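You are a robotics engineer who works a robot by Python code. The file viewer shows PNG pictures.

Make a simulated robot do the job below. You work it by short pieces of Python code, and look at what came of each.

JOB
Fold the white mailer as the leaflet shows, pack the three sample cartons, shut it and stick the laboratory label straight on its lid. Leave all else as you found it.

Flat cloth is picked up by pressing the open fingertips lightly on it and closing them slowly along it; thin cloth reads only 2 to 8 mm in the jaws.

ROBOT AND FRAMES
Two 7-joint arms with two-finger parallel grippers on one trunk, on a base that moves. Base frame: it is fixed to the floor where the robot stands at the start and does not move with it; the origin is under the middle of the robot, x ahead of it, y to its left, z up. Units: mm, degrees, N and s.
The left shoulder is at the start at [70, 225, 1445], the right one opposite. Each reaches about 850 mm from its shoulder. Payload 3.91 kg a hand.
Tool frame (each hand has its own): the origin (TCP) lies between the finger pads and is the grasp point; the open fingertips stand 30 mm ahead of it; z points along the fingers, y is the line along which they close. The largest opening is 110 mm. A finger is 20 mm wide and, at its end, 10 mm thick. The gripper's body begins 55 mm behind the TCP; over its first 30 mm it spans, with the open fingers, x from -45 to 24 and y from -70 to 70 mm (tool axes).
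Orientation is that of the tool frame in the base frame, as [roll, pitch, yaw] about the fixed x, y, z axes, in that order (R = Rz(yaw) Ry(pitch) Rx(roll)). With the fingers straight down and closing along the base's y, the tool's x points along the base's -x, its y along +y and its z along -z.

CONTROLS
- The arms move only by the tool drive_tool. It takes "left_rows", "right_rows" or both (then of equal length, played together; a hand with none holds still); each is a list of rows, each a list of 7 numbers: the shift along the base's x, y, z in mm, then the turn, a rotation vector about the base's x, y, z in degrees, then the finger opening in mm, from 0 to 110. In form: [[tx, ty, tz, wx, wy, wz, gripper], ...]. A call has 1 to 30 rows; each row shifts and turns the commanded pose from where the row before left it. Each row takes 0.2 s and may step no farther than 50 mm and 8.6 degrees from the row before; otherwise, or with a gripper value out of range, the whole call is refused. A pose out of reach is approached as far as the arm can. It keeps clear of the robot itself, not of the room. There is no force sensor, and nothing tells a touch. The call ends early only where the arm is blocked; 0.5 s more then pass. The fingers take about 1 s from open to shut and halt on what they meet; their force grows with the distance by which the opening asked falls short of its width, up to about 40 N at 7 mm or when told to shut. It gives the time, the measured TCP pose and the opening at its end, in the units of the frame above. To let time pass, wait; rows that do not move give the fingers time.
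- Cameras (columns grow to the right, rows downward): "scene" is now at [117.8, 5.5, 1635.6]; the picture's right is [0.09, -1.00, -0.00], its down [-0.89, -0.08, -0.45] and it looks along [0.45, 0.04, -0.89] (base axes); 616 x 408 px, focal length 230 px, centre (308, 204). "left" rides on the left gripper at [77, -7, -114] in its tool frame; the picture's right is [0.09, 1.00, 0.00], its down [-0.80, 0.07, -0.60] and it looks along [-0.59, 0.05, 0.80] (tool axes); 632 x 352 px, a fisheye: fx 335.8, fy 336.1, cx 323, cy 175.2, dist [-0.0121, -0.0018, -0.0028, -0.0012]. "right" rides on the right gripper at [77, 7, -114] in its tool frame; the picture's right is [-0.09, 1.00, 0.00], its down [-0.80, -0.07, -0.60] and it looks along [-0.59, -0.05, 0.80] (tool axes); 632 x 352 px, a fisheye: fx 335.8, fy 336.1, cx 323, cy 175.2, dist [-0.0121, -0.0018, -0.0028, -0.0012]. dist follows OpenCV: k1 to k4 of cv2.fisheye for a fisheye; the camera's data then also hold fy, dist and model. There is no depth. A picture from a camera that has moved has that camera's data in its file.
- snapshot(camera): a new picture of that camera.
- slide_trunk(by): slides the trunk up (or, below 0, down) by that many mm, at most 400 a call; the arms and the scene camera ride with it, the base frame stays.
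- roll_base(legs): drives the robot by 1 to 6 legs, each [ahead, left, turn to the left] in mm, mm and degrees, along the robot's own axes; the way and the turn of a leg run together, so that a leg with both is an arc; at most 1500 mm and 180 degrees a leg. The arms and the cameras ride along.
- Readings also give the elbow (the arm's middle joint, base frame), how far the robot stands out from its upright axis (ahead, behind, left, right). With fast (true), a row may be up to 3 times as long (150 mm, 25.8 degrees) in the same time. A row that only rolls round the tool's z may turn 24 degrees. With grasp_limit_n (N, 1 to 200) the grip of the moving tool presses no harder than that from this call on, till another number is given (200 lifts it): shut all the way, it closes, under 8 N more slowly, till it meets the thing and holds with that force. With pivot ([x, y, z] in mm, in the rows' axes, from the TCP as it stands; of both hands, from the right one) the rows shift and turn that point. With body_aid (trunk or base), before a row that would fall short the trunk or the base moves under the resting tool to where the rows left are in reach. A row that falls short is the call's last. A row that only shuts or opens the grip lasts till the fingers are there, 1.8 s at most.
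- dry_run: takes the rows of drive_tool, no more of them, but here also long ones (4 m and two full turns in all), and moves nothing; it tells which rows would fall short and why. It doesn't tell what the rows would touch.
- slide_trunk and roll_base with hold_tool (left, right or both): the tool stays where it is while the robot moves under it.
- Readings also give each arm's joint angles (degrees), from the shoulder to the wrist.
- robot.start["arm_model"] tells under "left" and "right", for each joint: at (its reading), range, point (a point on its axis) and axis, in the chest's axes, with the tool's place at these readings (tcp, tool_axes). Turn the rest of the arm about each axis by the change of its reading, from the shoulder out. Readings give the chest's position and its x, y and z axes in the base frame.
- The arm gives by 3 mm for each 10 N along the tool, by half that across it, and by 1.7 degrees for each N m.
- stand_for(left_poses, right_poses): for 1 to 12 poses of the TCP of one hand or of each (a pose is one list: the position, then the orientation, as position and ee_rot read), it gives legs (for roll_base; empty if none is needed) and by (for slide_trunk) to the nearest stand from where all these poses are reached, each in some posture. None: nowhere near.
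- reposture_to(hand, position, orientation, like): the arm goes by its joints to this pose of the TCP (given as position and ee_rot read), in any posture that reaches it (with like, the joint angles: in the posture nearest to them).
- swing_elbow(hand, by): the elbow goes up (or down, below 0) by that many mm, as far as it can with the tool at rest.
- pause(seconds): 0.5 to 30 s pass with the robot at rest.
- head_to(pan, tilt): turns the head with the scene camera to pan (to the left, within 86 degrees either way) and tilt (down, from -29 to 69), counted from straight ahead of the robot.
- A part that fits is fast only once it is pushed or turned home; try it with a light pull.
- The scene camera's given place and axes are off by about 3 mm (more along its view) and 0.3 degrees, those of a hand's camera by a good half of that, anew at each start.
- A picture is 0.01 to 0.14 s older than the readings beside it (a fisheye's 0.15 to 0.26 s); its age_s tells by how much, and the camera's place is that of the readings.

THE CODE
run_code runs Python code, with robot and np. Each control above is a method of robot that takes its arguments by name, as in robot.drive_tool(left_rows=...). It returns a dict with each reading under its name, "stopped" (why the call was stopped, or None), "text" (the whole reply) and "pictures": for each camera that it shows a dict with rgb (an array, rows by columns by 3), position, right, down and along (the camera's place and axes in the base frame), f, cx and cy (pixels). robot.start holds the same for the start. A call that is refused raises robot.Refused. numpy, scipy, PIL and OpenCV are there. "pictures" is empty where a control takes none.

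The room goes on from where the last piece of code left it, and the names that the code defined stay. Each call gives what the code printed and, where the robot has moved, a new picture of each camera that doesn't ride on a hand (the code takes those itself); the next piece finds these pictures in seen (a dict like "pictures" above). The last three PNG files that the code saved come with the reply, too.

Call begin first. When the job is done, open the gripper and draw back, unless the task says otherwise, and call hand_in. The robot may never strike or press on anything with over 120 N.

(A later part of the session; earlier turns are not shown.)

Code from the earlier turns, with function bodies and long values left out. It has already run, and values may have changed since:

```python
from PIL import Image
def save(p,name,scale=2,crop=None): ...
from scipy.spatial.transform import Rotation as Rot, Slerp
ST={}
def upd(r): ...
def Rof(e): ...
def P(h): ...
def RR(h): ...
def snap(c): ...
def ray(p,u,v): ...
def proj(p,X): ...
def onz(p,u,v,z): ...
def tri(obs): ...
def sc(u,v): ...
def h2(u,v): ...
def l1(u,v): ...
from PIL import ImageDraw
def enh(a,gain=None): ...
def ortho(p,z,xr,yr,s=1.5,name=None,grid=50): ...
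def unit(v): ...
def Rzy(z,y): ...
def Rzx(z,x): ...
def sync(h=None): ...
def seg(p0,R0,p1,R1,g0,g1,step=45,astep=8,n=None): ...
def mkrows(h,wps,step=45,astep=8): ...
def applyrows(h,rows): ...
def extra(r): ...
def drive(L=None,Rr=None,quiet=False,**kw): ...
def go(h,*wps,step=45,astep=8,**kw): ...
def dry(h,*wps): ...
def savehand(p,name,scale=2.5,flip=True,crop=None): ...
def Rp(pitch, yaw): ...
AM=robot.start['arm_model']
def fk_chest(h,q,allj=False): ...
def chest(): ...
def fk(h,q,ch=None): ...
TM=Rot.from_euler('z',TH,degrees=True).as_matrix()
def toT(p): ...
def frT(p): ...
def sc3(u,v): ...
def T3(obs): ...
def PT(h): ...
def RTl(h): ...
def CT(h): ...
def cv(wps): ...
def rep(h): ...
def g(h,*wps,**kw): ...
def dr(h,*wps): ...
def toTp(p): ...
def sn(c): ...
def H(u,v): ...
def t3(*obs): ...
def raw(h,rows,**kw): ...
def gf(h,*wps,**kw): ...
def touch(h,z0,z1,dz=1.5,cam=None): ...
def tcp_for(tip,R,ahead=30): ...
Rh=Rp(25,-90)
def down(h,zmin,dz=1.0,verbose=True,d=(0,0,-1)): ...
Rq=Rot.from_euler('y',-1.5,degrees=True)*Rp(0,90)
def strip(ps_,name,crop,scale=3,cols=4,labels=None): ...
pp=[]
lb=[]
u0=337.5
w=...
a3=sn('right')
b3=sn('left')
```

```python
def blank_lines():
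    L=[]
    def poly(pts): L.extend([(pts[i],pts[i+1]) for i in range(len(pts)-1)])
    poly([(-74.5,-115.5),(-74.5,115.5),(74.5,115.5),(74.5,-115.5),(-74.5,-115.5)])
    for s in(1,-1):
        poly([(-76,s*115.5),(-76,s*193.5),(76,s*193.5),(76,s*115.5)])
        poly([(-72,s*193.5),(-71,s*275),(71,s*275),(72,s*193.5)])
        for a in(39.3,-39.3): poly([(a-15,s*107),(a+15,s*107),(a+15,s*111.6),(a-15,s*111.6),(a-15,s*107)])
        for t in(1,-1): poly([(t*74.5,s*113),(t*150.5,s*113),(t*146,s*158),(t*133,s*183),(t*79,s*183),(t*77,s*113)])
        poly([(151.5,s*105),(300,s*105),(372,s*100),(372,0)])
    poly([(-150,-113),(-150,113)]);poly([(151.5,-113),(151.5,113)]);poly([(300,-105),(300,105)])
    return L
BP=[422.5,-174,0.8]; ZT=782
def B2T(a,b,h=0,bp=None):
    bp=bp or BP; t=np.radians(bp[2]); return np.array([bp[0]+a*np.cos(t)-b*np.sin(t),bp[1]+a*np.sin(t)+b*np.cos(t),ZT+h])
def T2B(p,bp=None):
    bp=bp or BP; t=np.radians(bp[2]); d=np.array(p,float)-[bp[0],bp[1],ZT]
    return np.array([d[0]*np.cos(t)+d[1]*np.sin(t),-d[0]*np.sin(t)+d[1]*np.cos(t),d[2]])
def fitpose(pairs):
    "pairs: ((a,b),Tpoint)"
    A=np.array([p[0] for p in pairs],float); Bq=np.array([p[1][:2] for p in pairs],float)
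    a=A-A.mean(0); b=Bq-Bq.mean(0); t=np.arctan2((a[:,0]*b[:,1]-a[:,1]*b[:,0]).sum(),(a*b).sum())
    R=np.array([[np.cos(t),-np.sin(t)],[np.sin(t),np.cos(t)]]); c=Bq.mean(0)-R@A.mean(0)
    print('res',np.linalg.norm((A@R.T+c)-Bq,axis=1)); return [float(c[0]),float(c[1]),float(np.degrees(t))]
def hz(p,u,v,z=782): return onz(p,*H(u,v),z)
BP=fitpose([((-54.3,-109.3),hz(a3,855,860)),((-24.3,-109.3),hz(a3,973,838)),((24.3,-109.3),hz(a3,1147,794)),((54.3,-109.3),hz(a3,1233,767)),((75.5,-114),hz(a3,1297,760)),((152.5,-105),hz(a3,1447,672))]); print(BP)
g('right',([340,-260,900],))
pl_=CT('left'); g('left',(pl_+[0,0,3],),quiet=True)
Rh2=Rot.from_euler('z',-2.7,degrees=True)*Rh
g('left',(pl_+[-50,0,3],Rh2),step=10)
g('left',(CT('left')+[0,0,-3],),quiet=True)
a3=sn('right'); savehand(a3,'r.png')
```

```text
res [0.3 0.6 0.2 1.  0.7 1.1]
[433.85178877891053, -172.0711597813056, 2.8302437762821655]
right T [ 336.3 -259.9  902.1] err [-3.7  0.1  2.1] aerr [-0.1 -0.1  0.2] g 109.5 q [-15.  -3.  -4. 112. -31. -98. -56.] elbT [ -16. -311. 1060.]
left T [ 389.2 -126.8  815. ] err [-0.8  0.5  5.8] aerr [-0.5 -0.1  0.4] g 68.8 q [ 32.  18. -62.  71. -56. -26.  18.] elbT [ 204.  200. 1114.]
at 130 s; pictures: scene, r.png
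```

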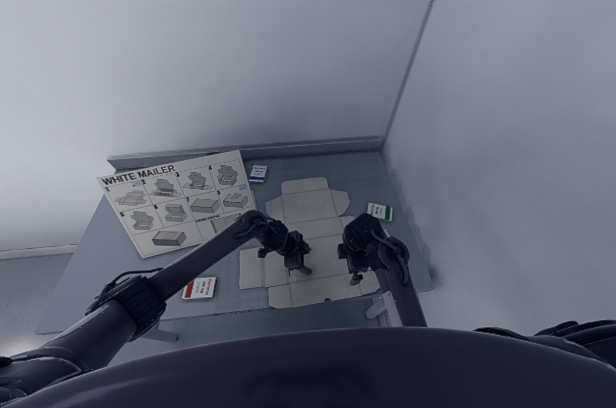

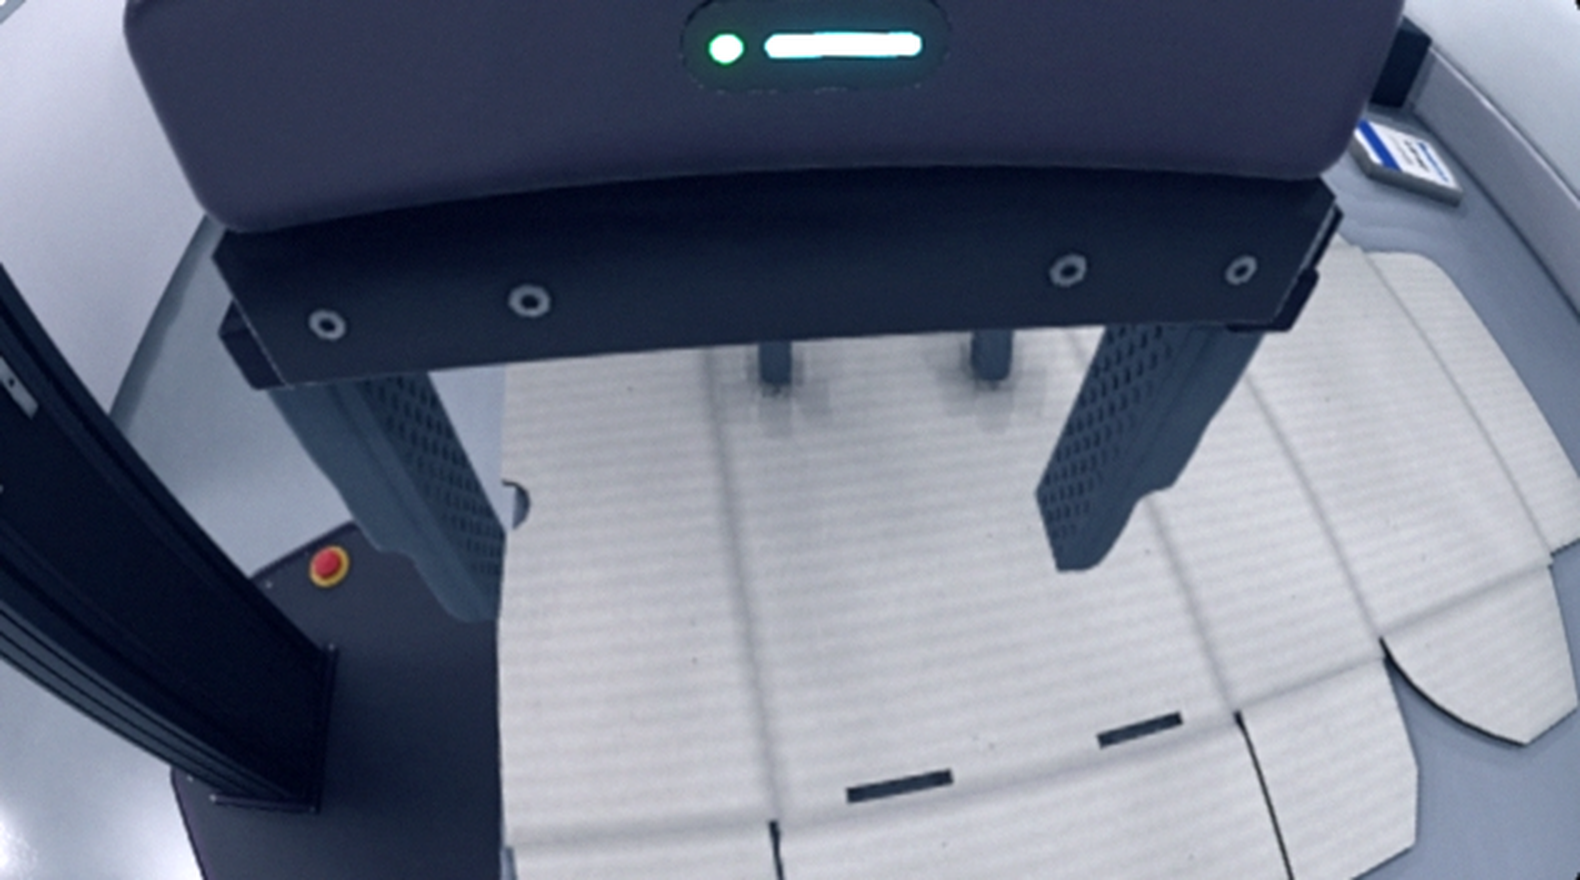

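```python
pl_=CT('left'); g('left',(pl_+[0,0,3],),(pl_+[-15,0,3],),(pl_+[-15,0,0],),step=8)
bp1=fitpose([((-54.3,-109.3),hz(a3,848,796)),((-24.3,-109.3),hz(a3,951,776)),((24.3,-109.3),hz(a3,1100,741)),((54.3,-109.3),hz(a3,1181,718)),((75.5,-114),hz(a3,1238,714)),((152.5,-105),hz(a3,1383,640))]); print(bp1)
BP=[bp1[0]-15,bp1[1],bp1[2]]
def tcp_pt(pt,R,loc): return np.array(pt,float)-R.apply(loc)
Rf=Rot.from_euler('y',-55,degrees=True)*Rp(0,90)
op=80; loc=[0,op/2,30]
uc=BP[0]-74.5
def arcpt(th,r): return [uc-r*np.cos(np.radians(th)),-245,ZT-1+r*np.sin(np.radians(th))]
W1=[(tcp_pt([uc-100,-245,840],Rf,loc),Rf,op),(tcp_pt([uc-100,-245,760],Rf,loc),),(tcp_pt([uc-60,-245,760],Rf,loc),)]
W2=[(tcp_pt(arcpt(t,60),Rf,loc),) for t in range(0,121,15)]
dr('right',*W1,*W2)
```

```text
left T [ 376.9 -125.5  814.1] err [1.9 1.8 7.9] aerr [-0.7 -0.1  0.4] g 68.9 q [ 31.  20. -62.  74. -56. -27.  19.] elbT [ 196.  203. 1114.]
res [0.6 0.2 0.4 0.4 0.6 1.2]
[405.9590970173139, -173.61530202889227, 3.850750863281199]
every row is in reach
at 131 s; pictures: scene
```

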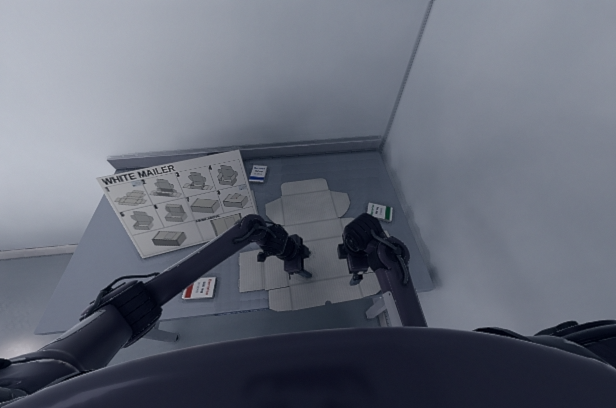

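```python
a3=sn('right'); savehand(a3,'r.png'); b3=sn('left'); savehand(b3,'l.png')
```

```text
at 131 s; pictures: r.png, l.png
```

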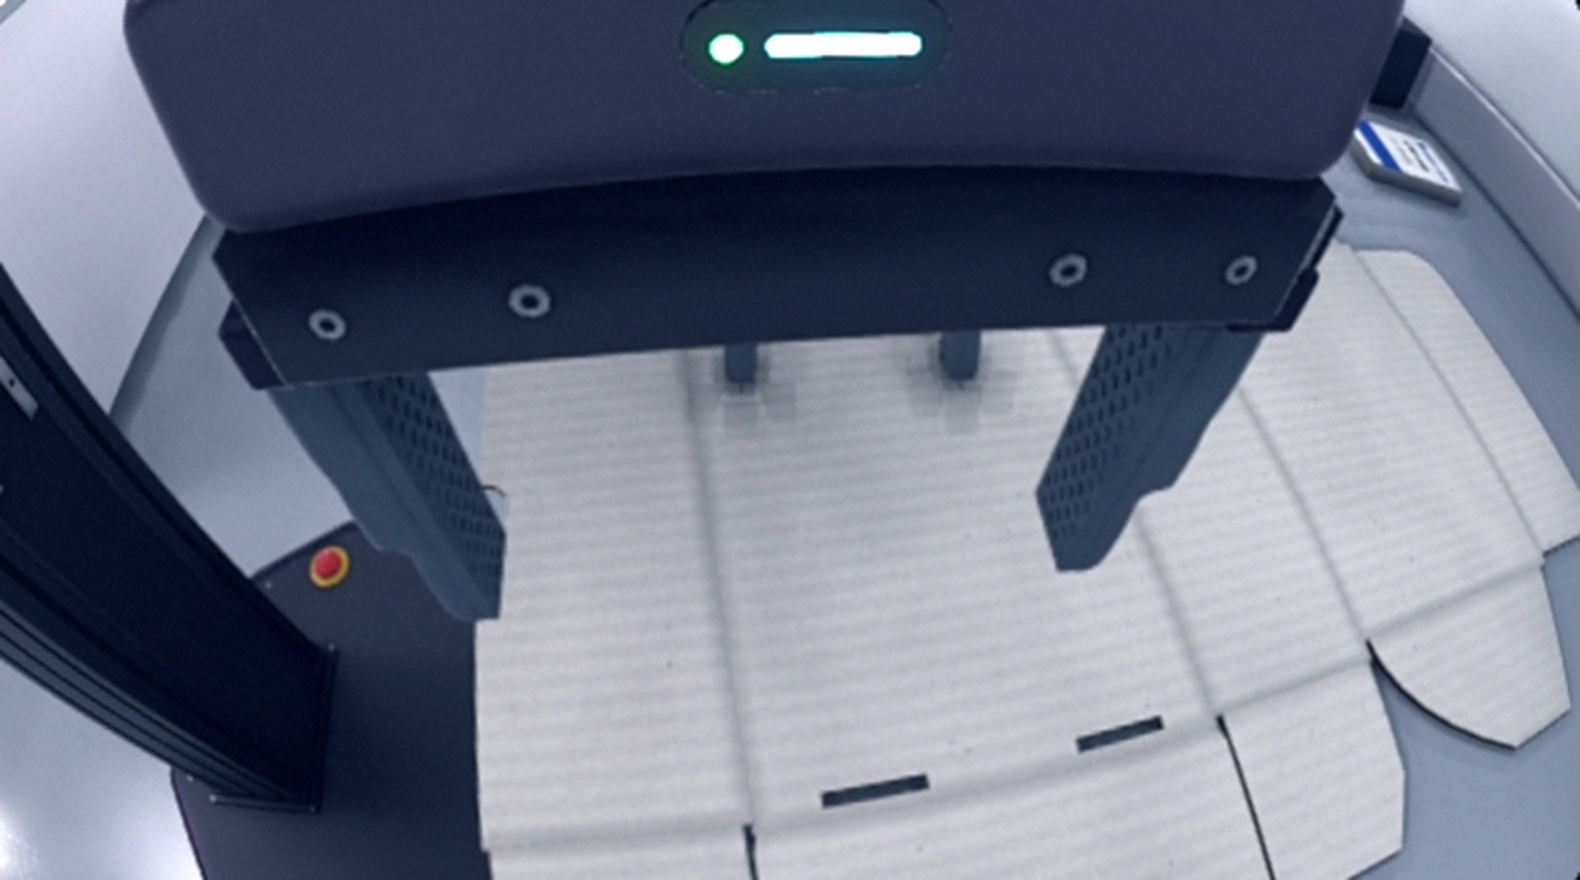

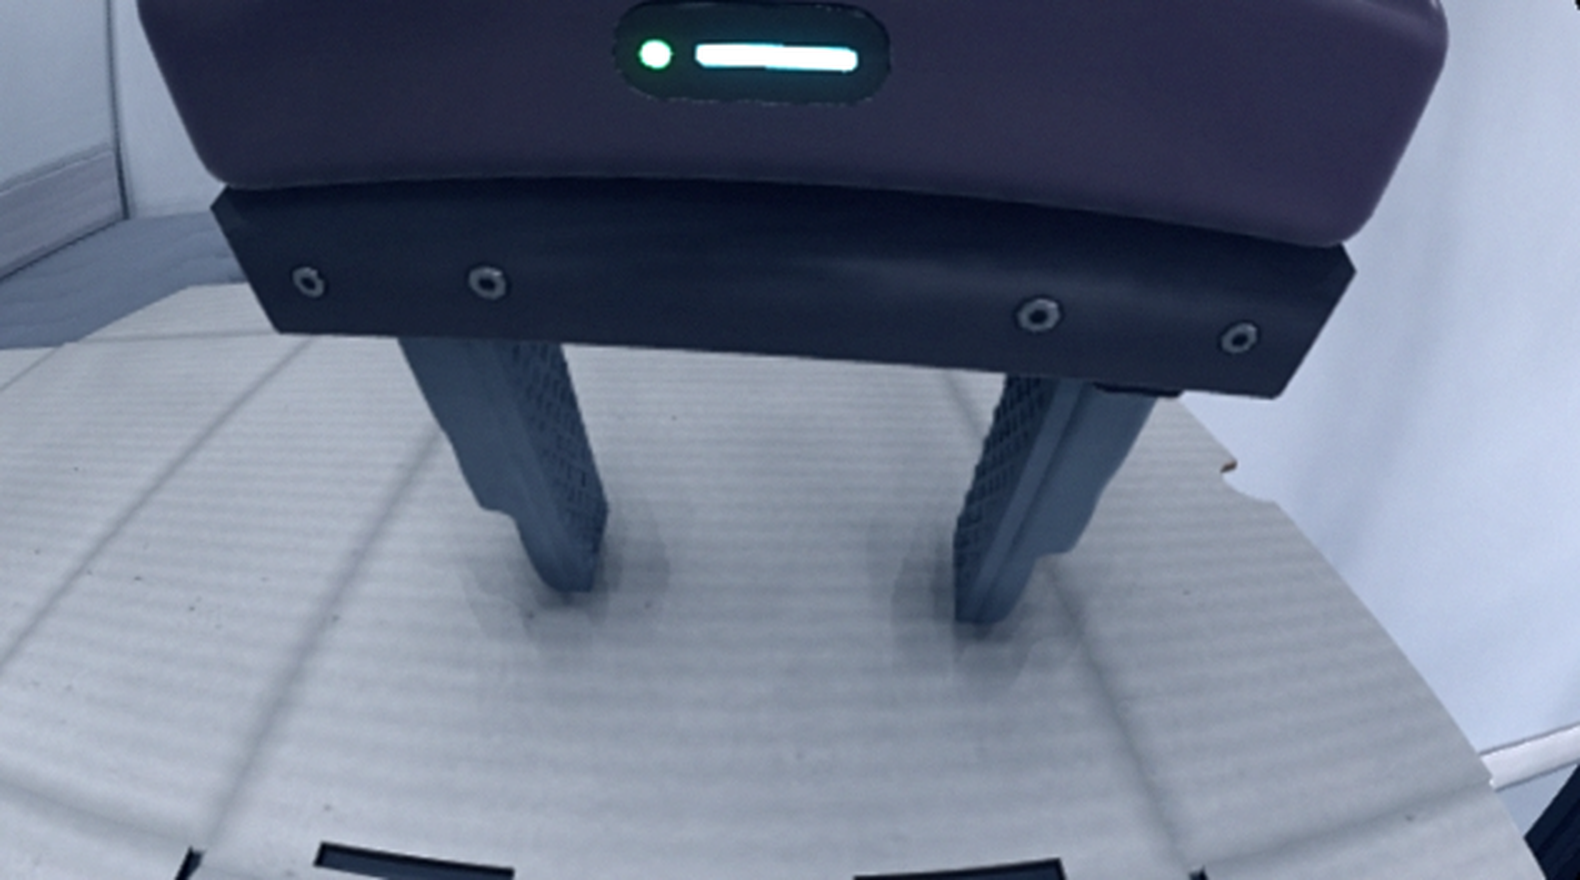

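```python
g('left',(CT('left')+[0,0,20],),quiet=True)
g('left',(tcp_for([430,-150,795],Rh),Rh,40),(tcp_for([430,-150,782.5],Rh),),step=10,quiet=True)
g('left',(tcp_for([385,-150,782.5],Rh),),step=10)
a3=sn('right'); savehand(a3,'r.png')
```

```text
left T [ 386.5 -138.1  814.2] err [ 1.5 -0.8  4.5] aerr [-0.5 -0.1  0. ] g 40.0 q [ 31.  17. -62.  72. -54. -29.  20.] elbT [ 198.  192. 1112.]
at 136 s; pictures: scene, r.png
```

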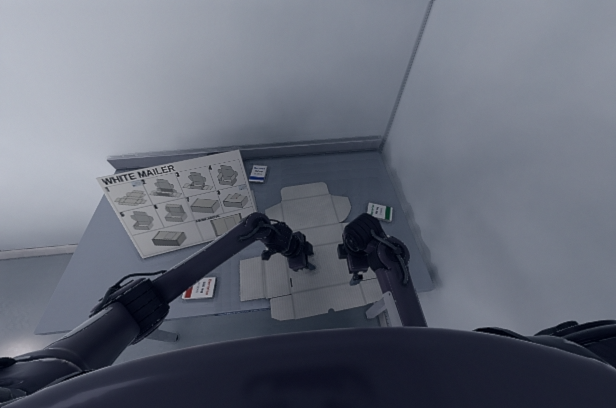

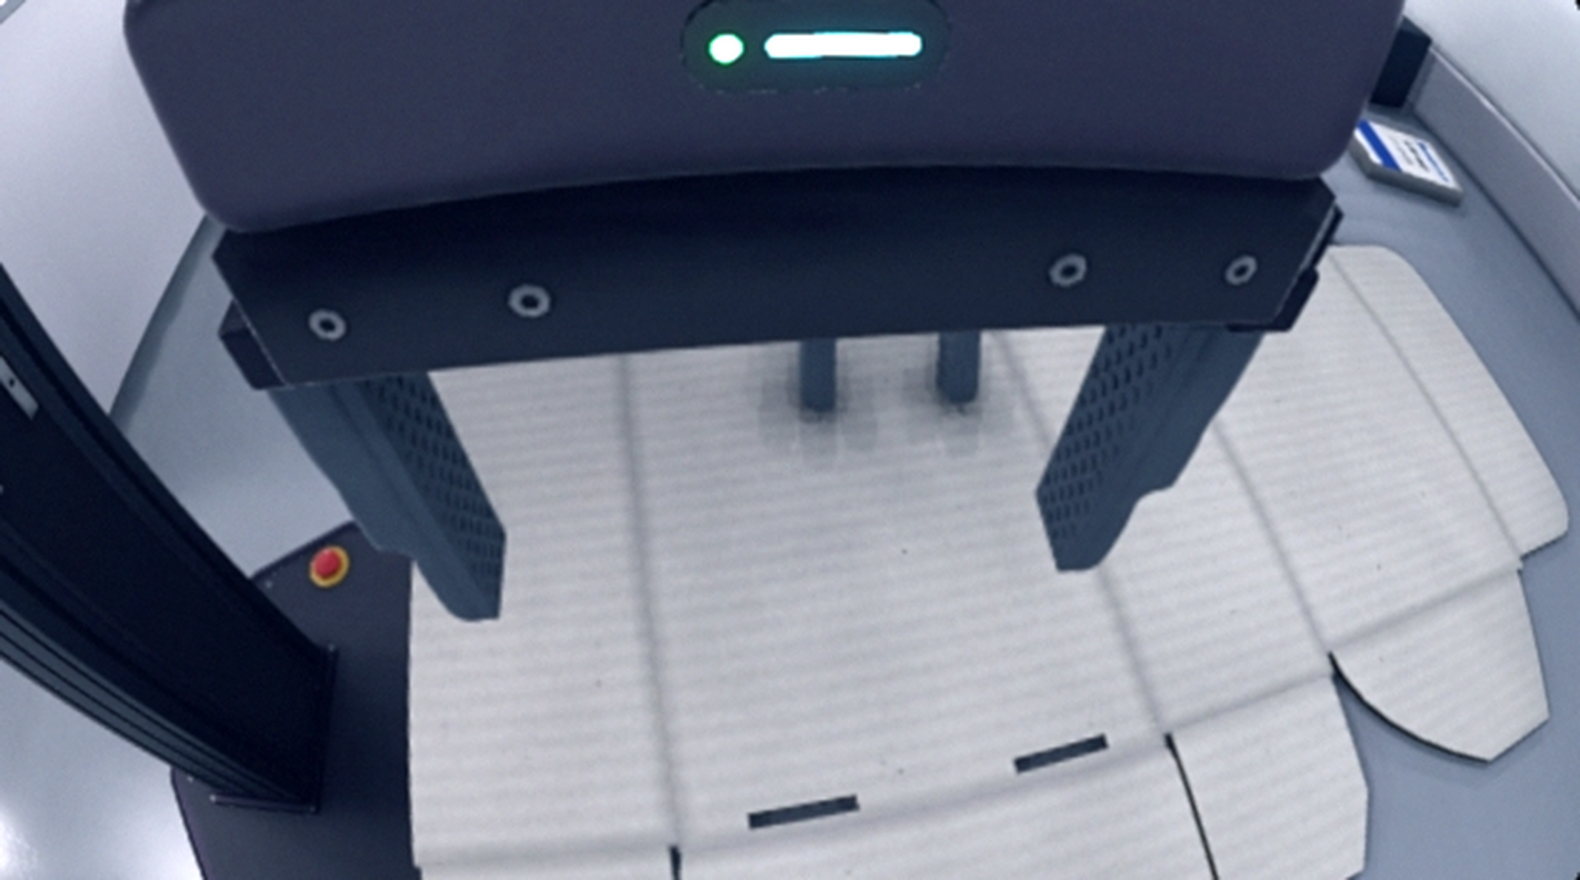

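```python
BP=fitpose([((-54.3,-109.3),hz(a3,749,822)),((-24.3,-109.3),hz(a3,857,802)),((24.3,-109.3),hz(a3,1017,766)),((54.3,-109.3),hz(a3,1106,741)),((75.5,-114),hz(a3,1168,735)),((152.5,-105),hz(a3,1331,654))]); print(BP)
def RB(): return Rot.from_euler('z',BP[2],degrees=True)
def cb(wps):
    out=[]
    for w in wps:
        w=list(w)+[None]*(3-len(w))
        out.append((None if w[0] is None else B2T(*w[0]),None if w[1] is None else RB()*w[1],w[2]))
    return out
def gb(h,*wps,**kw): return g(h,*cb(wps),**kw)
def drb(h,*wps): dr(h,*cb(wps))
def CB(h): return T2B(CT(h))
def PB(h): return T2B(PT(h))
g('left',(CT('left')+[0,0,-3],))
print(CB('left'),PB('left'))
def arcpt(th,r,b=-75): return [-74.5-r*np.cos(np.radians(th)),b,-1+r*np.sin(np.radians(th))]
W1=[(tcp_pt([-175,-75,60],Rf,loc),Rf,op),(tcp_pt([-175,-75,-22],Rf,loc),),(tcp_pt([-134,-75,-22],Rf,loc),)]
W2=[(tcp_pt(arcpt(t,60),Rf,loc),) for t in range(0,121,15)]
drb('right',*W1,*W2)
```

```text
res [0.6 0.1 0.2 0.2 0.8 0.8]
[375.3472954035129, -177.79618613830172, 5.253224934397598]
left T [ 386.4 -138.1  814. ] err [ 1.4 -0.8  7.3] aerr [-0.7 -0.3  0. ] g 40.0 q [ 31.  17. -62.  72. -54. -28.  20.] elbT [ 198.  192. 1112.]
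[13.3 39.4 24.7] [14.6 38.5 32. ]
every row is in reach
at 136 s; pictures: scene
```

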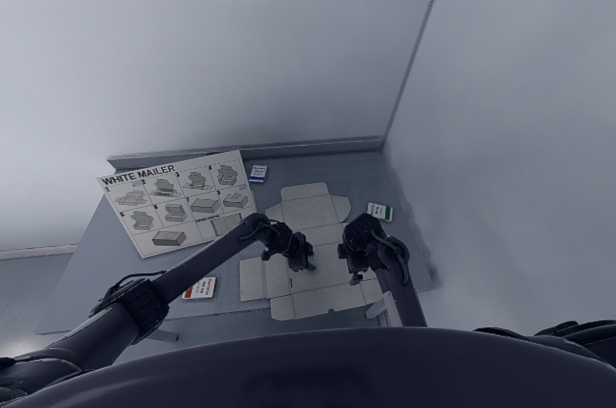

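```python
gb('right',W1[0])
gb('right',*W1[1:],step=25)
pp=[sn('right')]
gb('right',*W2[:4],step=12)
pp.append(sn('right')); b3=sn('left')
savehand(pp[0],'r0.png',2); savehand(pp[1],'r1.png',2); savehand(b3,'l.png',2)
```

```text
!! ['stopped in row 4 (right hand): the arm was blocked; the commanded pose is now the measured one']
STOPPED stopped in row 4 (right hand): the arm was blocked; the commanded pose is now the measured one
right cmd [ 258.8 -218.5  892. ] meas [ 333.  -188.1  899.9]
right T [ 285.3 -254.7  899.9] err [0. 0. 0.] aerr [0. 0. 0.] g 79.4 q [-24.  40. -33. 127.  -1. -67. -40.] elbT [ -39. -517. 1134.]
!! ['stopped in row 2 (right hand): the arm was blocked; the commanded pose is now the measured one']
STOPPED stopped in row 2 (right hand): the arm was blocked; the commanded pose is now the measured one
right cmd [ 297.9 -206.2  810. ] meas [ 327.2 -183.3  897.7]
right T [ 280.6 -248.8  897.7] err [0. 0. 0.] aerr [0. 0. 0.] g 79.4 q [-24.  40. -34. 127.   1. -66. -41.] elbT [ -40. -517. 1134.]
!! ['stopped in row 4 (right hand): the arm was blocked; the commanded pose is now the measured one']
STOPPED stopped in row 4 (right hand): the arm was blocked; the commanded pose is now the measured one
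right cmd [ 314.2 -201.   873.4] meas [ 315.2 -182.6  876.9]
right T [ 269.1 -245.6  876.9] err [0. 0. 0.] aerr [0. 0. 0.] g 79.4 q [-24.  43. -37. 124.   5. -62. -41.] elbT [ -41. -524. 1139.]
at 140 s; pictures: scene, r0.png, r1.png, l.png
```

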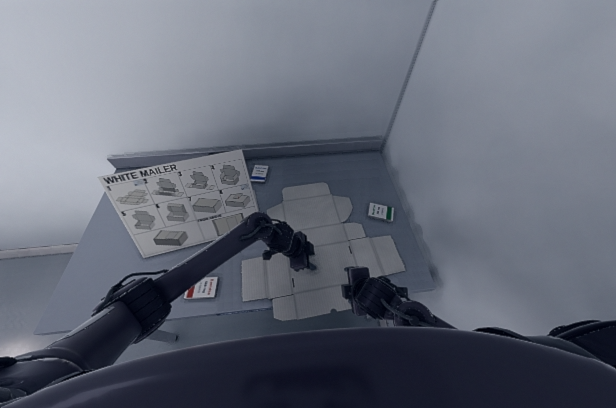

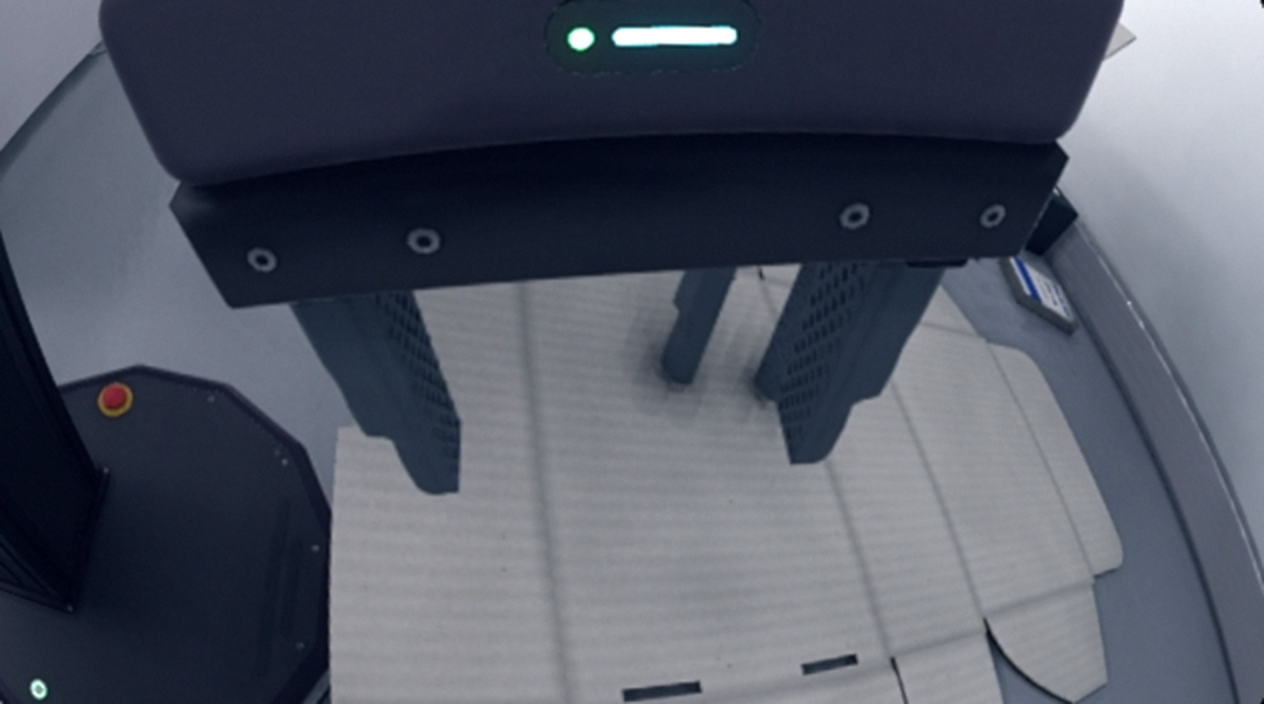

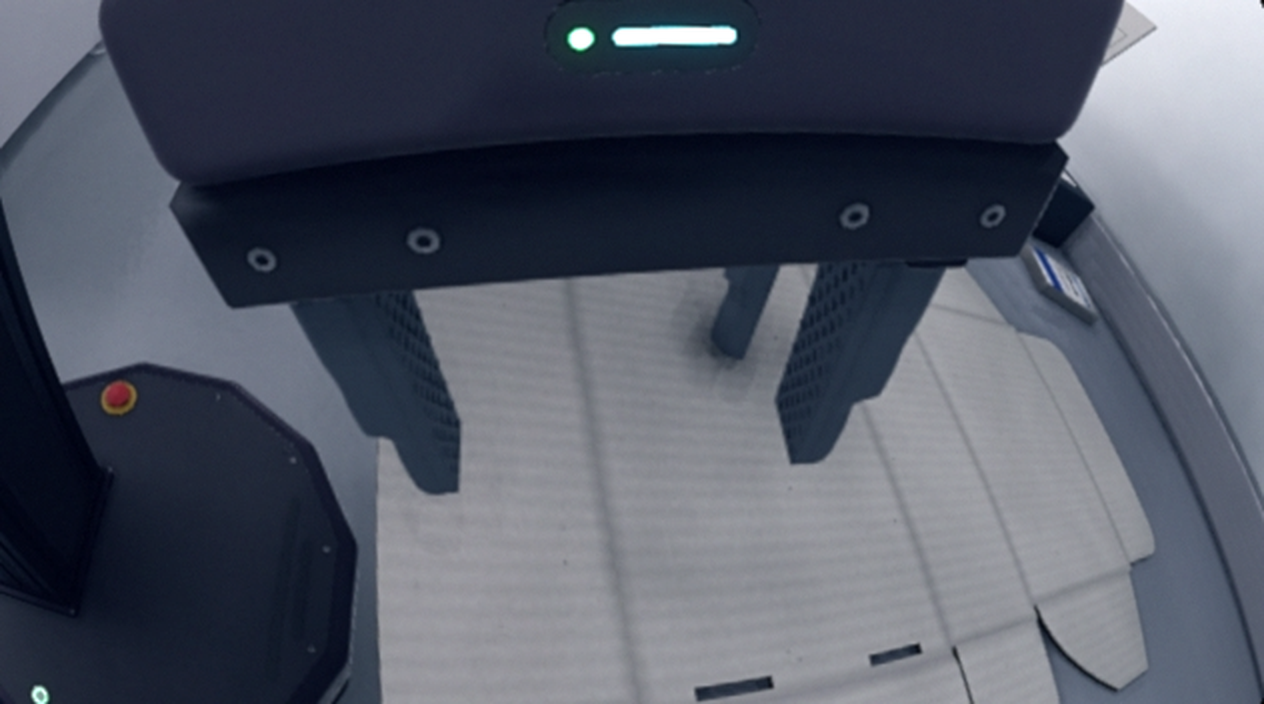

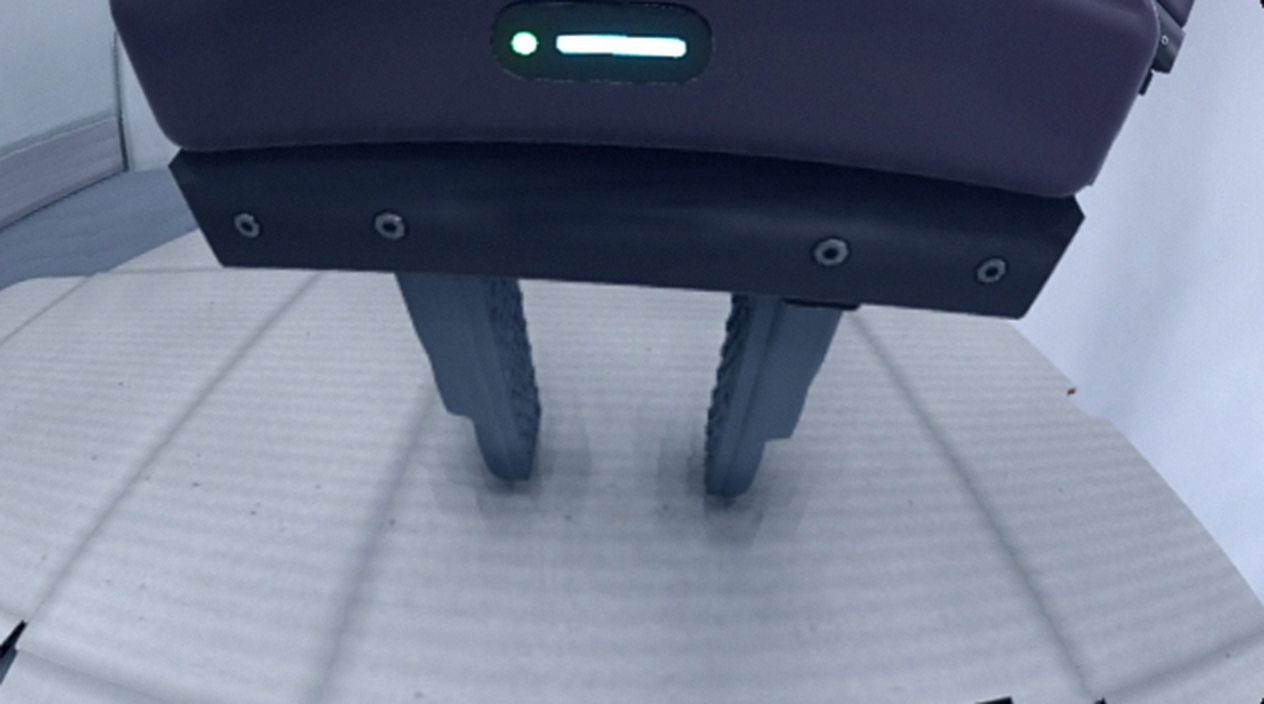

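```python
print(ST['stands out'],ST['robot x, y, heading'],toT(ST['robot x, y, heading'][:2]+[0]))
r=upd(robot.swing_elbow(hand='right',by=-40)); print(extra(r),ST['stands out']); sync('right'); rep('right'); rep('left')
class Halt(Exception): pass
ELB_MIN=-470
def robotT(): return toT(ST['robot x, y, heading'][:2]+[0])
def drive(L=None,Rr=None,quiet=False,chunk=None,**kw):
    n=max(len(L or []),len(Rr or []))
    if L and Rr:
        L=L+[[0]*6+[L[-1][6]]]*(n-len(L)); Rr=Rr+[[0]*6+[Rr[-1][6]]]*(n-len(Rr))
    i=0
    while i<n:
        k=chunk or 30
        if Rr and chunk is None:   # guard the right elbow: short pieces when it is near the wall
            m=toT(ST['right_elbow'])[1]-ELB_MIN; k=0; cost=0
            while i+k<n and k<30:
                row=Rr[i+k]; cost+=np.linalg.norm(row[:3])*1.2+np.linalg.norm(row[3:6])*6
                if k>0 and cost>m+15: break
                k+=1
        a={}
        if L: a['left_rows']=[[float(x) for x in r] for r in L[i:i+k]]
        if Rr: a['right_rows']=[[float(x) for x in r] for r in Rr[i:i+k]]
        e0=toT(ST['right_elbow'])[1]
        r=upd(robot.drive_tool(**a,**kw))
        if L: applyrows('left',L[i:i+k])
        if Rr: applyrows('right',Rr[i:i+k])
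        i+=k
        ex=extra(r)
        if ex: print('!!',ex)
        if r['stopped'] or any('out of reach' in e for e in ex):
            for h,x in(('left',L),('right',Rr)):
                if x: print(h,'cmd',CT(h),'meas',PT(h)); sync(h); rep(h)
            raise Halt('stopped')
        e1=toT(ST['right_elbow'])[1]
        if Rr and e1<ELB_MIN and e1<e0-2:
            rep('right'); raise Halt('right elbow near wall')
    if not quiet:
        for h,x in(('left',L),('right',Rr)):
            if x: rep(h)
    return True
```

```text
[481.0, 265.0, 383.0, 487.0] [-6.9, -107.8, 12.5] [ -29.7 -103.9    0. ]
['right hand out of reach, approached as far as the arm can: row 1', 'stopped (right hand): the arm was blocked; the commanded pose is now the measured one'] [481.0, 265.0, 382.0, 487.0]
right T [ 267.9 -244.6  878. ] err [0. 0. 0.] aerr [0. 0. 0.] g 79.4 q [-24.  42. -38. 124.   6. -62. -42.] elbT [ -42. -520. 1140.]
left T [ 385.3 -135.2  813.6] err [0.3 2.1 6.9] aerr [-0.7 -0.1 -0.1] g 40.8 q [ 32.  17. -62.  72. -54. -29.  20.] elbT [ 199.  190. 1112.]
at 141 s; pictures: scene
```

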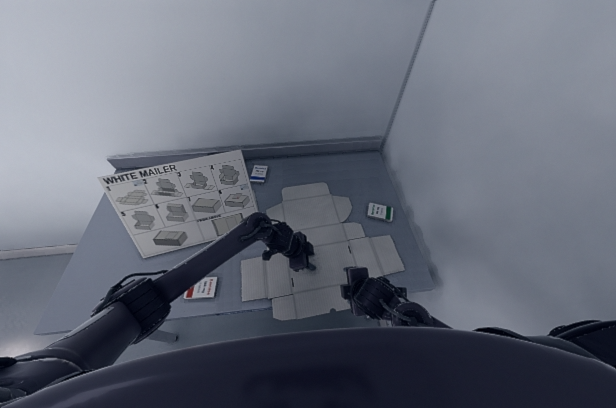

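```python
g('left',(CT('left')+[0,0,60],))
r=upd(robot.roll_base(legs=[[0,90,0]])); print(extra(r),robotT(),ST['robot x, y, heading'],ST['stands out']); sync(); rep('left'); rep('right')
```

```text
left T [ 387.6 -136.7  875.2] err [2.6 0.6 8.5] aerr [-0.8 -0.1 -0.1] g 40.8 q [ 33.  19. -58.  81. -64. -32.  30.] elbT [ 210.  204. 1120.]
[] [-29.3 -16.5   0. ] [-25.1, -22.4, 12.2] [496.0, 265.0, 387.0, 495.0]
left T [387.7 -51.5 874.9] err [0. 0. 0.] aerr [0. 0. 0.] g 40.8 q [ 33.  19. -58.  82. -64. -32.  30.] elbT [ 209.  293. 1121.]
right T [ 269.8 -160.2  877.3] err [0. 0. 0.] aerr [0. 0. 0.] g 79.4 q [-23.  42. -39. 124.   8. -63. -43.] elbT [ -37. -430. 1137.]
at 144 s; pictures: scene
```

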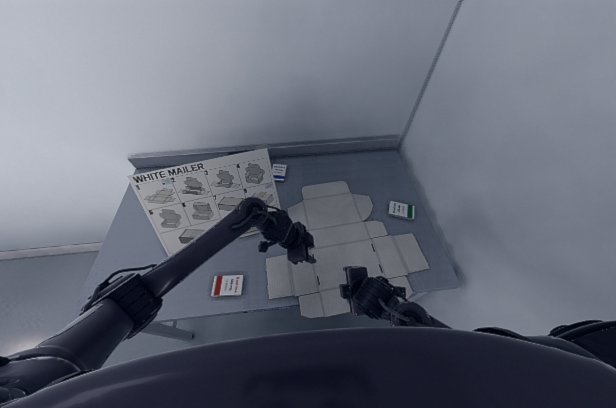

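```python
_drive=drive
def drive(*a,**k):
    try: return _drive(*a,**k)
    except Halt as e:
        if 'stopped' in str(e): sync()
        raise
drb('right',*W1,*W2)
gb('right',W1[0])
```

```text
every row is in reach
right T [ 244.5 -202.6  883.1] err [ 0.2  1.  -0.1] aerr [-0.1  0.1  0. ] g 79.4 q [-27.  56. -52. 126.  38. -43. -54.] elbT [ -35. -476. 1189.]
Traceback (most recent call last):
  File "code16", line 14, in g
    def g(h,*wps,**kw): return go(h,*cv(wps),**kw)
                               ~~^^^^^^^^^^^^^^^^^
  File "code7", line 58, in go
    return drive(L=rows,**kw) if h=='left' else drive(Rr=rows,**kw)
                                                ~~~~~^^^^^^^^^^^^^^
  File "code41", line 4, in drive
    try: return _drive(*a,**k)
                ~~~~~~^^^^^^^^
  File "code39", line 36, in drive
    rep('right'); raise Halt('right elbow near wall')
                  ^^^^^^^^^^^^^^^^^^^^^^^^^^^^^^^^^^^
Halt: right elbow near wall
at 146 s; pictures: scene
```

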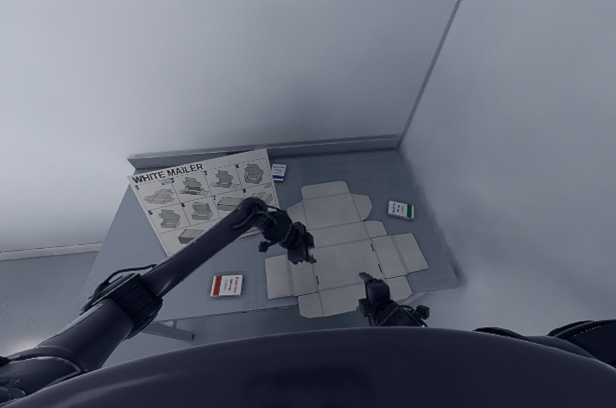

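```python
from scipy.optimize import least_squares
LIM=np.array(AM['left']['range'])
_c={h:([np.array(p,float) for p in AM[h]['point']],[unit(a) for a in AM[h]['axis']],np.array(AM[h]['at']),np.array(AM[h]['tcp']),np.array(AM[h]['tool_axes']).T) for h in AM}
def rodr(a,t):
    K=np.array([[0,-a[2],a[1]],[a[2],0,-a[0]],[-a[1],a[0],0]]); return np.eye(3)+np.sin(t)*K+(1-np.cos(t))*K@K
def fk_chest(h,q,allj=True):
    ps_,as_,at,tc,ta=_c[h]; R=np.eye(3); t=np.zeros(3); pts=[]; axs=[]
    for i in range(7):
        p=ps_[i]; pts.append(R@p+t); axs.append(R@as_[i])
        Ri=rodr(as_[i],np.radians(q[i]-at[i])); t=R@(p-Ri@p)+t; R=R@Ri
    return R@tc+t,R@ta,np.array(pts),np.array(axs)
def chestT(du=0,dv=0,dz=0,dyaw=0):
    c,C=chest(); return toT(c)+[du,dv,dz],Rot.from_euler('z',dyaw,degrees=True).as_matrix()@TM.T@C
def jac(h,q,ch):
    t,R,pts,axs=fk(h,q,ch); J=np.zeros((6,7))
    J[:3]=np.cross(axs,t-pts).T; J[3:]=axs.T*200
    return t,R,pts,J
def ik(h,p,R,q0,ch,it=60):
    q=np.array(q0,float); Rm=R.as_matrix()
    for i in range(it):
        t,Rc,pts,J=jac(h,q,ch); e=np.r_[p-t,200*Rot.from_matrix(Rm@Rc.T).as_rotvec()]
        if np.linalg.norm(e)<0.3: return q,pts
        dq=np.degrees(J.T@np.linalg.solve(J@J.T+25*np.eye(6),e)); m=np.abs(dq).max()
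        if m>15: dq*=15/m
        q=np.clip(q+dq,LIM[:,0],LIM[:,1])
    return None,None
rng=np.random.default_rng(0)
def postures(h,p,R,ch=None,n=60,show=True):
    ch=ch or chestT(); out=[]
    for i in range(n):
        q0=rng.uniform([-40,-10,-90,20,-80,-110,-170],[80,80,90,130,80,60,170])
        q,pts=ik(h,np.array(p,float),R,q0,ch)
        if q is not None: out.append((q,pts))
    out.sort(key=lambda o:o[0][4])
    last=None
    for q,pts in out:
        if show and (last is None or np.abs(q-last).max()>12): print(q.round(),'elb',pts[3].round()); last=q
    return out
w=cb(W1)
print(w[2][0]); o=postures('right',w[2][0],w[0][1])
```

```text
[ 247.2 -264.9  810. ]
[ -42.  -23.   31.  102.  -38.   -5. -110.] elb [-137. -133. 1136.]
[-48. -10.  17. 103. -23.   0. -99.] elb [-171. -197. 1144.]
[-51.   8.   2. 104.  -4.   3. -85.] elb [-181. -283. 1154.]
[-50.  21. -10. 103.  11.   2. -75.] elb [-166. -345. 1161.]
[141. 137. 143. 102.  36.  -4. -57.] elb [ -92. -438. 1169.]
[-25.  52. -58. 100.  48. -10. -48.] elb [ -36. -467. 1172.]
[-14.  55. -74.  99.  55. -14. -43.] elb [  -1. -476. 1173.]
[ -4.  56. -87.  98.  60. -17. -40.] elb [  26. -479. 1173.]
[  10.   56. -106.   97.   66.  -23.  -35.] elb [  66. -478. 1172.]
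[  24.   52. -124.   96.   73.  -29.  -30.] elb [ 106. -468. 1171.]
[  51.  -14.  146.   94.   80. -101.   41.] elb [ 256. -177. 1159.]
[  38.   44. -147.   94.   83.  -40.  -24.] elb [ 162. -440. 1168.]
[  50.  -15.  144.   93.   84. -102.   38.] elb [ 251. -174. 1155.]
at 146 s; pictures: none, as the robot has not moved
```

```python
Rhr=Rp(25,90)
dr('right',([340,-260,890],Rp(0,90)),([385,-260,870],Rhr))
g('right',([340,-260,890],Rp(0,90)),([385,-260,870],Rhr,40))
Rfl=Rot.from_euler('y',-55,degrees=True)*Rp(0,-90); locl=[0,-op/2,30]
W1=[(tcp_pt([-175,70,60],Rfl,locl),Rfl,op),(tcp_pt([-175,70,-22],Rfl,locl),),(tcp_pt([-134,70,-22],Rfl,locl),)]
W2=[(tcp_pt(arcpt(t,60,70),Rfl,locl),) for t in range(0,121,15)]
drb('left',*W1,*W2)
```

```text
every row is in reach
right T [ 263.4 -213.4  882.8] err [-0.1  1.5 -1.7] aerr [ 0.2  0.2 -0. ] g 79.4 q [-24.  59. -43. 127.  13. -52. -35.] elbT [ -17. -490. 1201.]
Traceback (most recent call last):
  File "code16", line 14, in g
    def g(h,*wps,**kw): return go(h,*cv(wps),**kw)
                               ~~^^^^^^^^^^^^^^^^^
  File "code7", line 58, in go
    return drive(L=rows,**kw) if h=='left' else drive(Rr=rows,**kw)
                                                ~~~~~^^^^^^^^^^^^^^
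  File "code41", line 4, in drive
    try: return _drive(*a,**k)
                ~~~~~~^^^^^^^^
  File "code39", line 36, in drive
    rep('right'); raise Halt('right elbow near wall')
                  ^^^^^^^^^^^^^^^^^^^^^^^^^^^^^^^^^^^
Halt: right elbow near wall
at 147 s; pictures: scene
```

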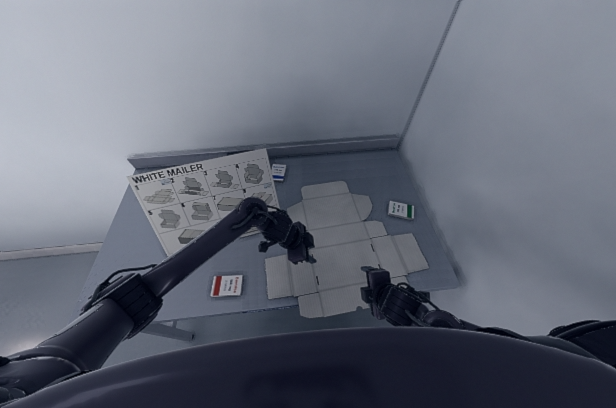

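```python
g('left',([380,-40,900],))
r=upd(robot.roll_base(legs=[[-20,80,0],[0,0,-17]])); print(extra(r),robotT(),ST['robot x, y, heading'],ST['stands out']); sync(); rep('left'); rep('right')
print(fk('right',ST['right_joint angles'],chestT())[2][1])
r=upd(robot.head_to(pan=-8,tilt=55))
```

```text
left T [379.2 -37.5 899.2] err [-0.8  2.5 -0.8] aerr [ 0.1  0.1 -0.1] g 40.8 q [ 33.  22. -56.  88. -69. -32.  35.] elbT [ 202.  313. 1124.]
[] [-51.2  65.1   0. ] [-63.9, 52.7, -4.6] [493.0, 265.0, 404.0, 553.0]
left T [337.5 -73.3 899.1] err [0. 0. 0.] aerr [0. 0. 0.] g 40.8 q [ 33.  23. -56.  88. -69. -32.  34.] elbT [ 264.  309. 1123.]
right T [ 174.1 -211.6  883.8] err [0. 0. 0.] aerr [0. 0. 0.] g 79.4 q [-24.  59. -43. 127.  13. -52. -35.] elbT [-171. -398. 1200.]
[ -49.5 -172.1 1357.1]
at 152 s; pictures: scene
```

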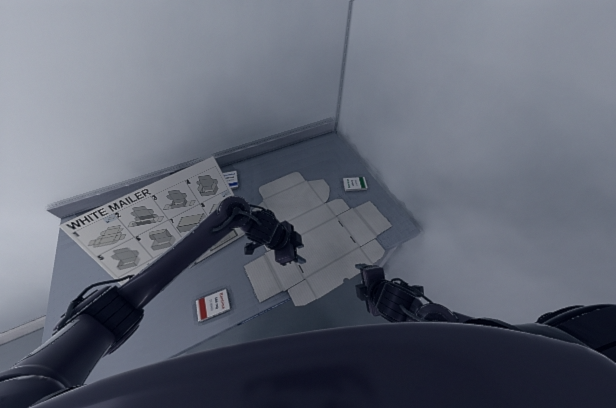

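```python
ELB_MIN=-2000
W1=[(tcp_pt([-175,-75,60],Rf,loc),Rf,op),(tcp_pt([-175,-75,-22],Rf,loc),),(tcp_pt([-134,-75,-22],Rf,loc),)]
W2=[(tcp_pt(arcpt(t,60),Rf,loc),) for t in range(0,121,15)]
drb('right',*W1,*W2)
gb('left',(tcp_for([20,35,40],Rh),Rh,40),(tcp_for([20,35,10],Rh),))
cl=down('left',803); print(T2B(cl))
gb('right',W1[0])
```

```text
every row is in reach
left T [ 389.6 -129.2  818.8] err [-1.3 -0.7 -0.4] aerr [ 0.  -0.1 -0. ] g 40.8 q [ 33.  11. -59.  65. -45. -35.  32.] elbT [ 255.  248. 1113.]
left contact [(818.2, 817.5), (817.2, 816.1), (816.2, 816.2), (815.2, 814.9), (814.2, 814.3), (813.2, 814.2)]
[20.  47.7 32.2]
right T [ 204.7 -268.4  892.5] err [-1.6  0.3  0.5] aerr [-0.   0.2 -0.1] g 79.4 q [-26.  69. -45. 116.  28. -10. -47.] elbT [-167. -424. 1244.]
at 157 s; pictures: scene
```

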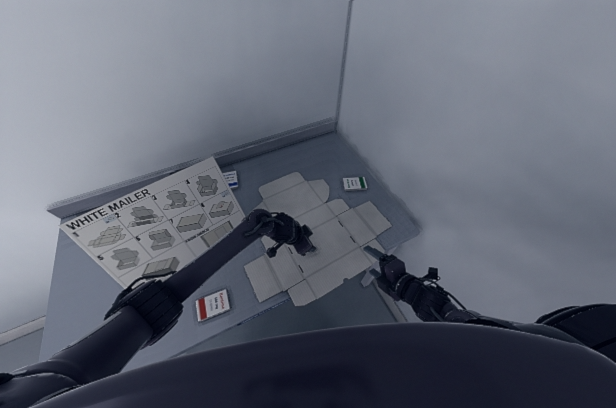

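```python
g('left',(CT('left')+[0,0,-5],))
gb('right',*W1[1:],step=25)
pp=[sn('right')]
gb('right',*W2[:4],step=12)
pp.append(sn('right')); b3=sn('left')
savehand(pp[0],'r0.png',2); savehand(pp[1],'r1.png',2); savehand(b3,'l.png',2)
```

```text
left T [ 390.1 -131.5  814. ] err [-0.8 -3.   5.8] aerr [-0.4 -0.2  0. ] g 40.7 q [ 33.  10. -59.  63. -44. -34.  31.] elbT [ 254.  244. 1109.]
right T [ 245.3 -267.2  811.6] err [-1.8 -2.3  1.6] aerr [-0.   0.1 -0.2] g 79.4 q [-15.  52. -47.  97.  20.  -5. -50.] elbT [-152. -378. 1165.]
right T [ 262.7 -265.5  870. ] err [-1.5 -2.1 -3.4] aerr [-0.5  0.6 -0.2] g 80.2 q [-16.  59. -44. 109.  18. -13. -48.] elbT [-150. -404. 1194.]
at 162 s; pictures: scene, r0.png, r1.png, l.png
```

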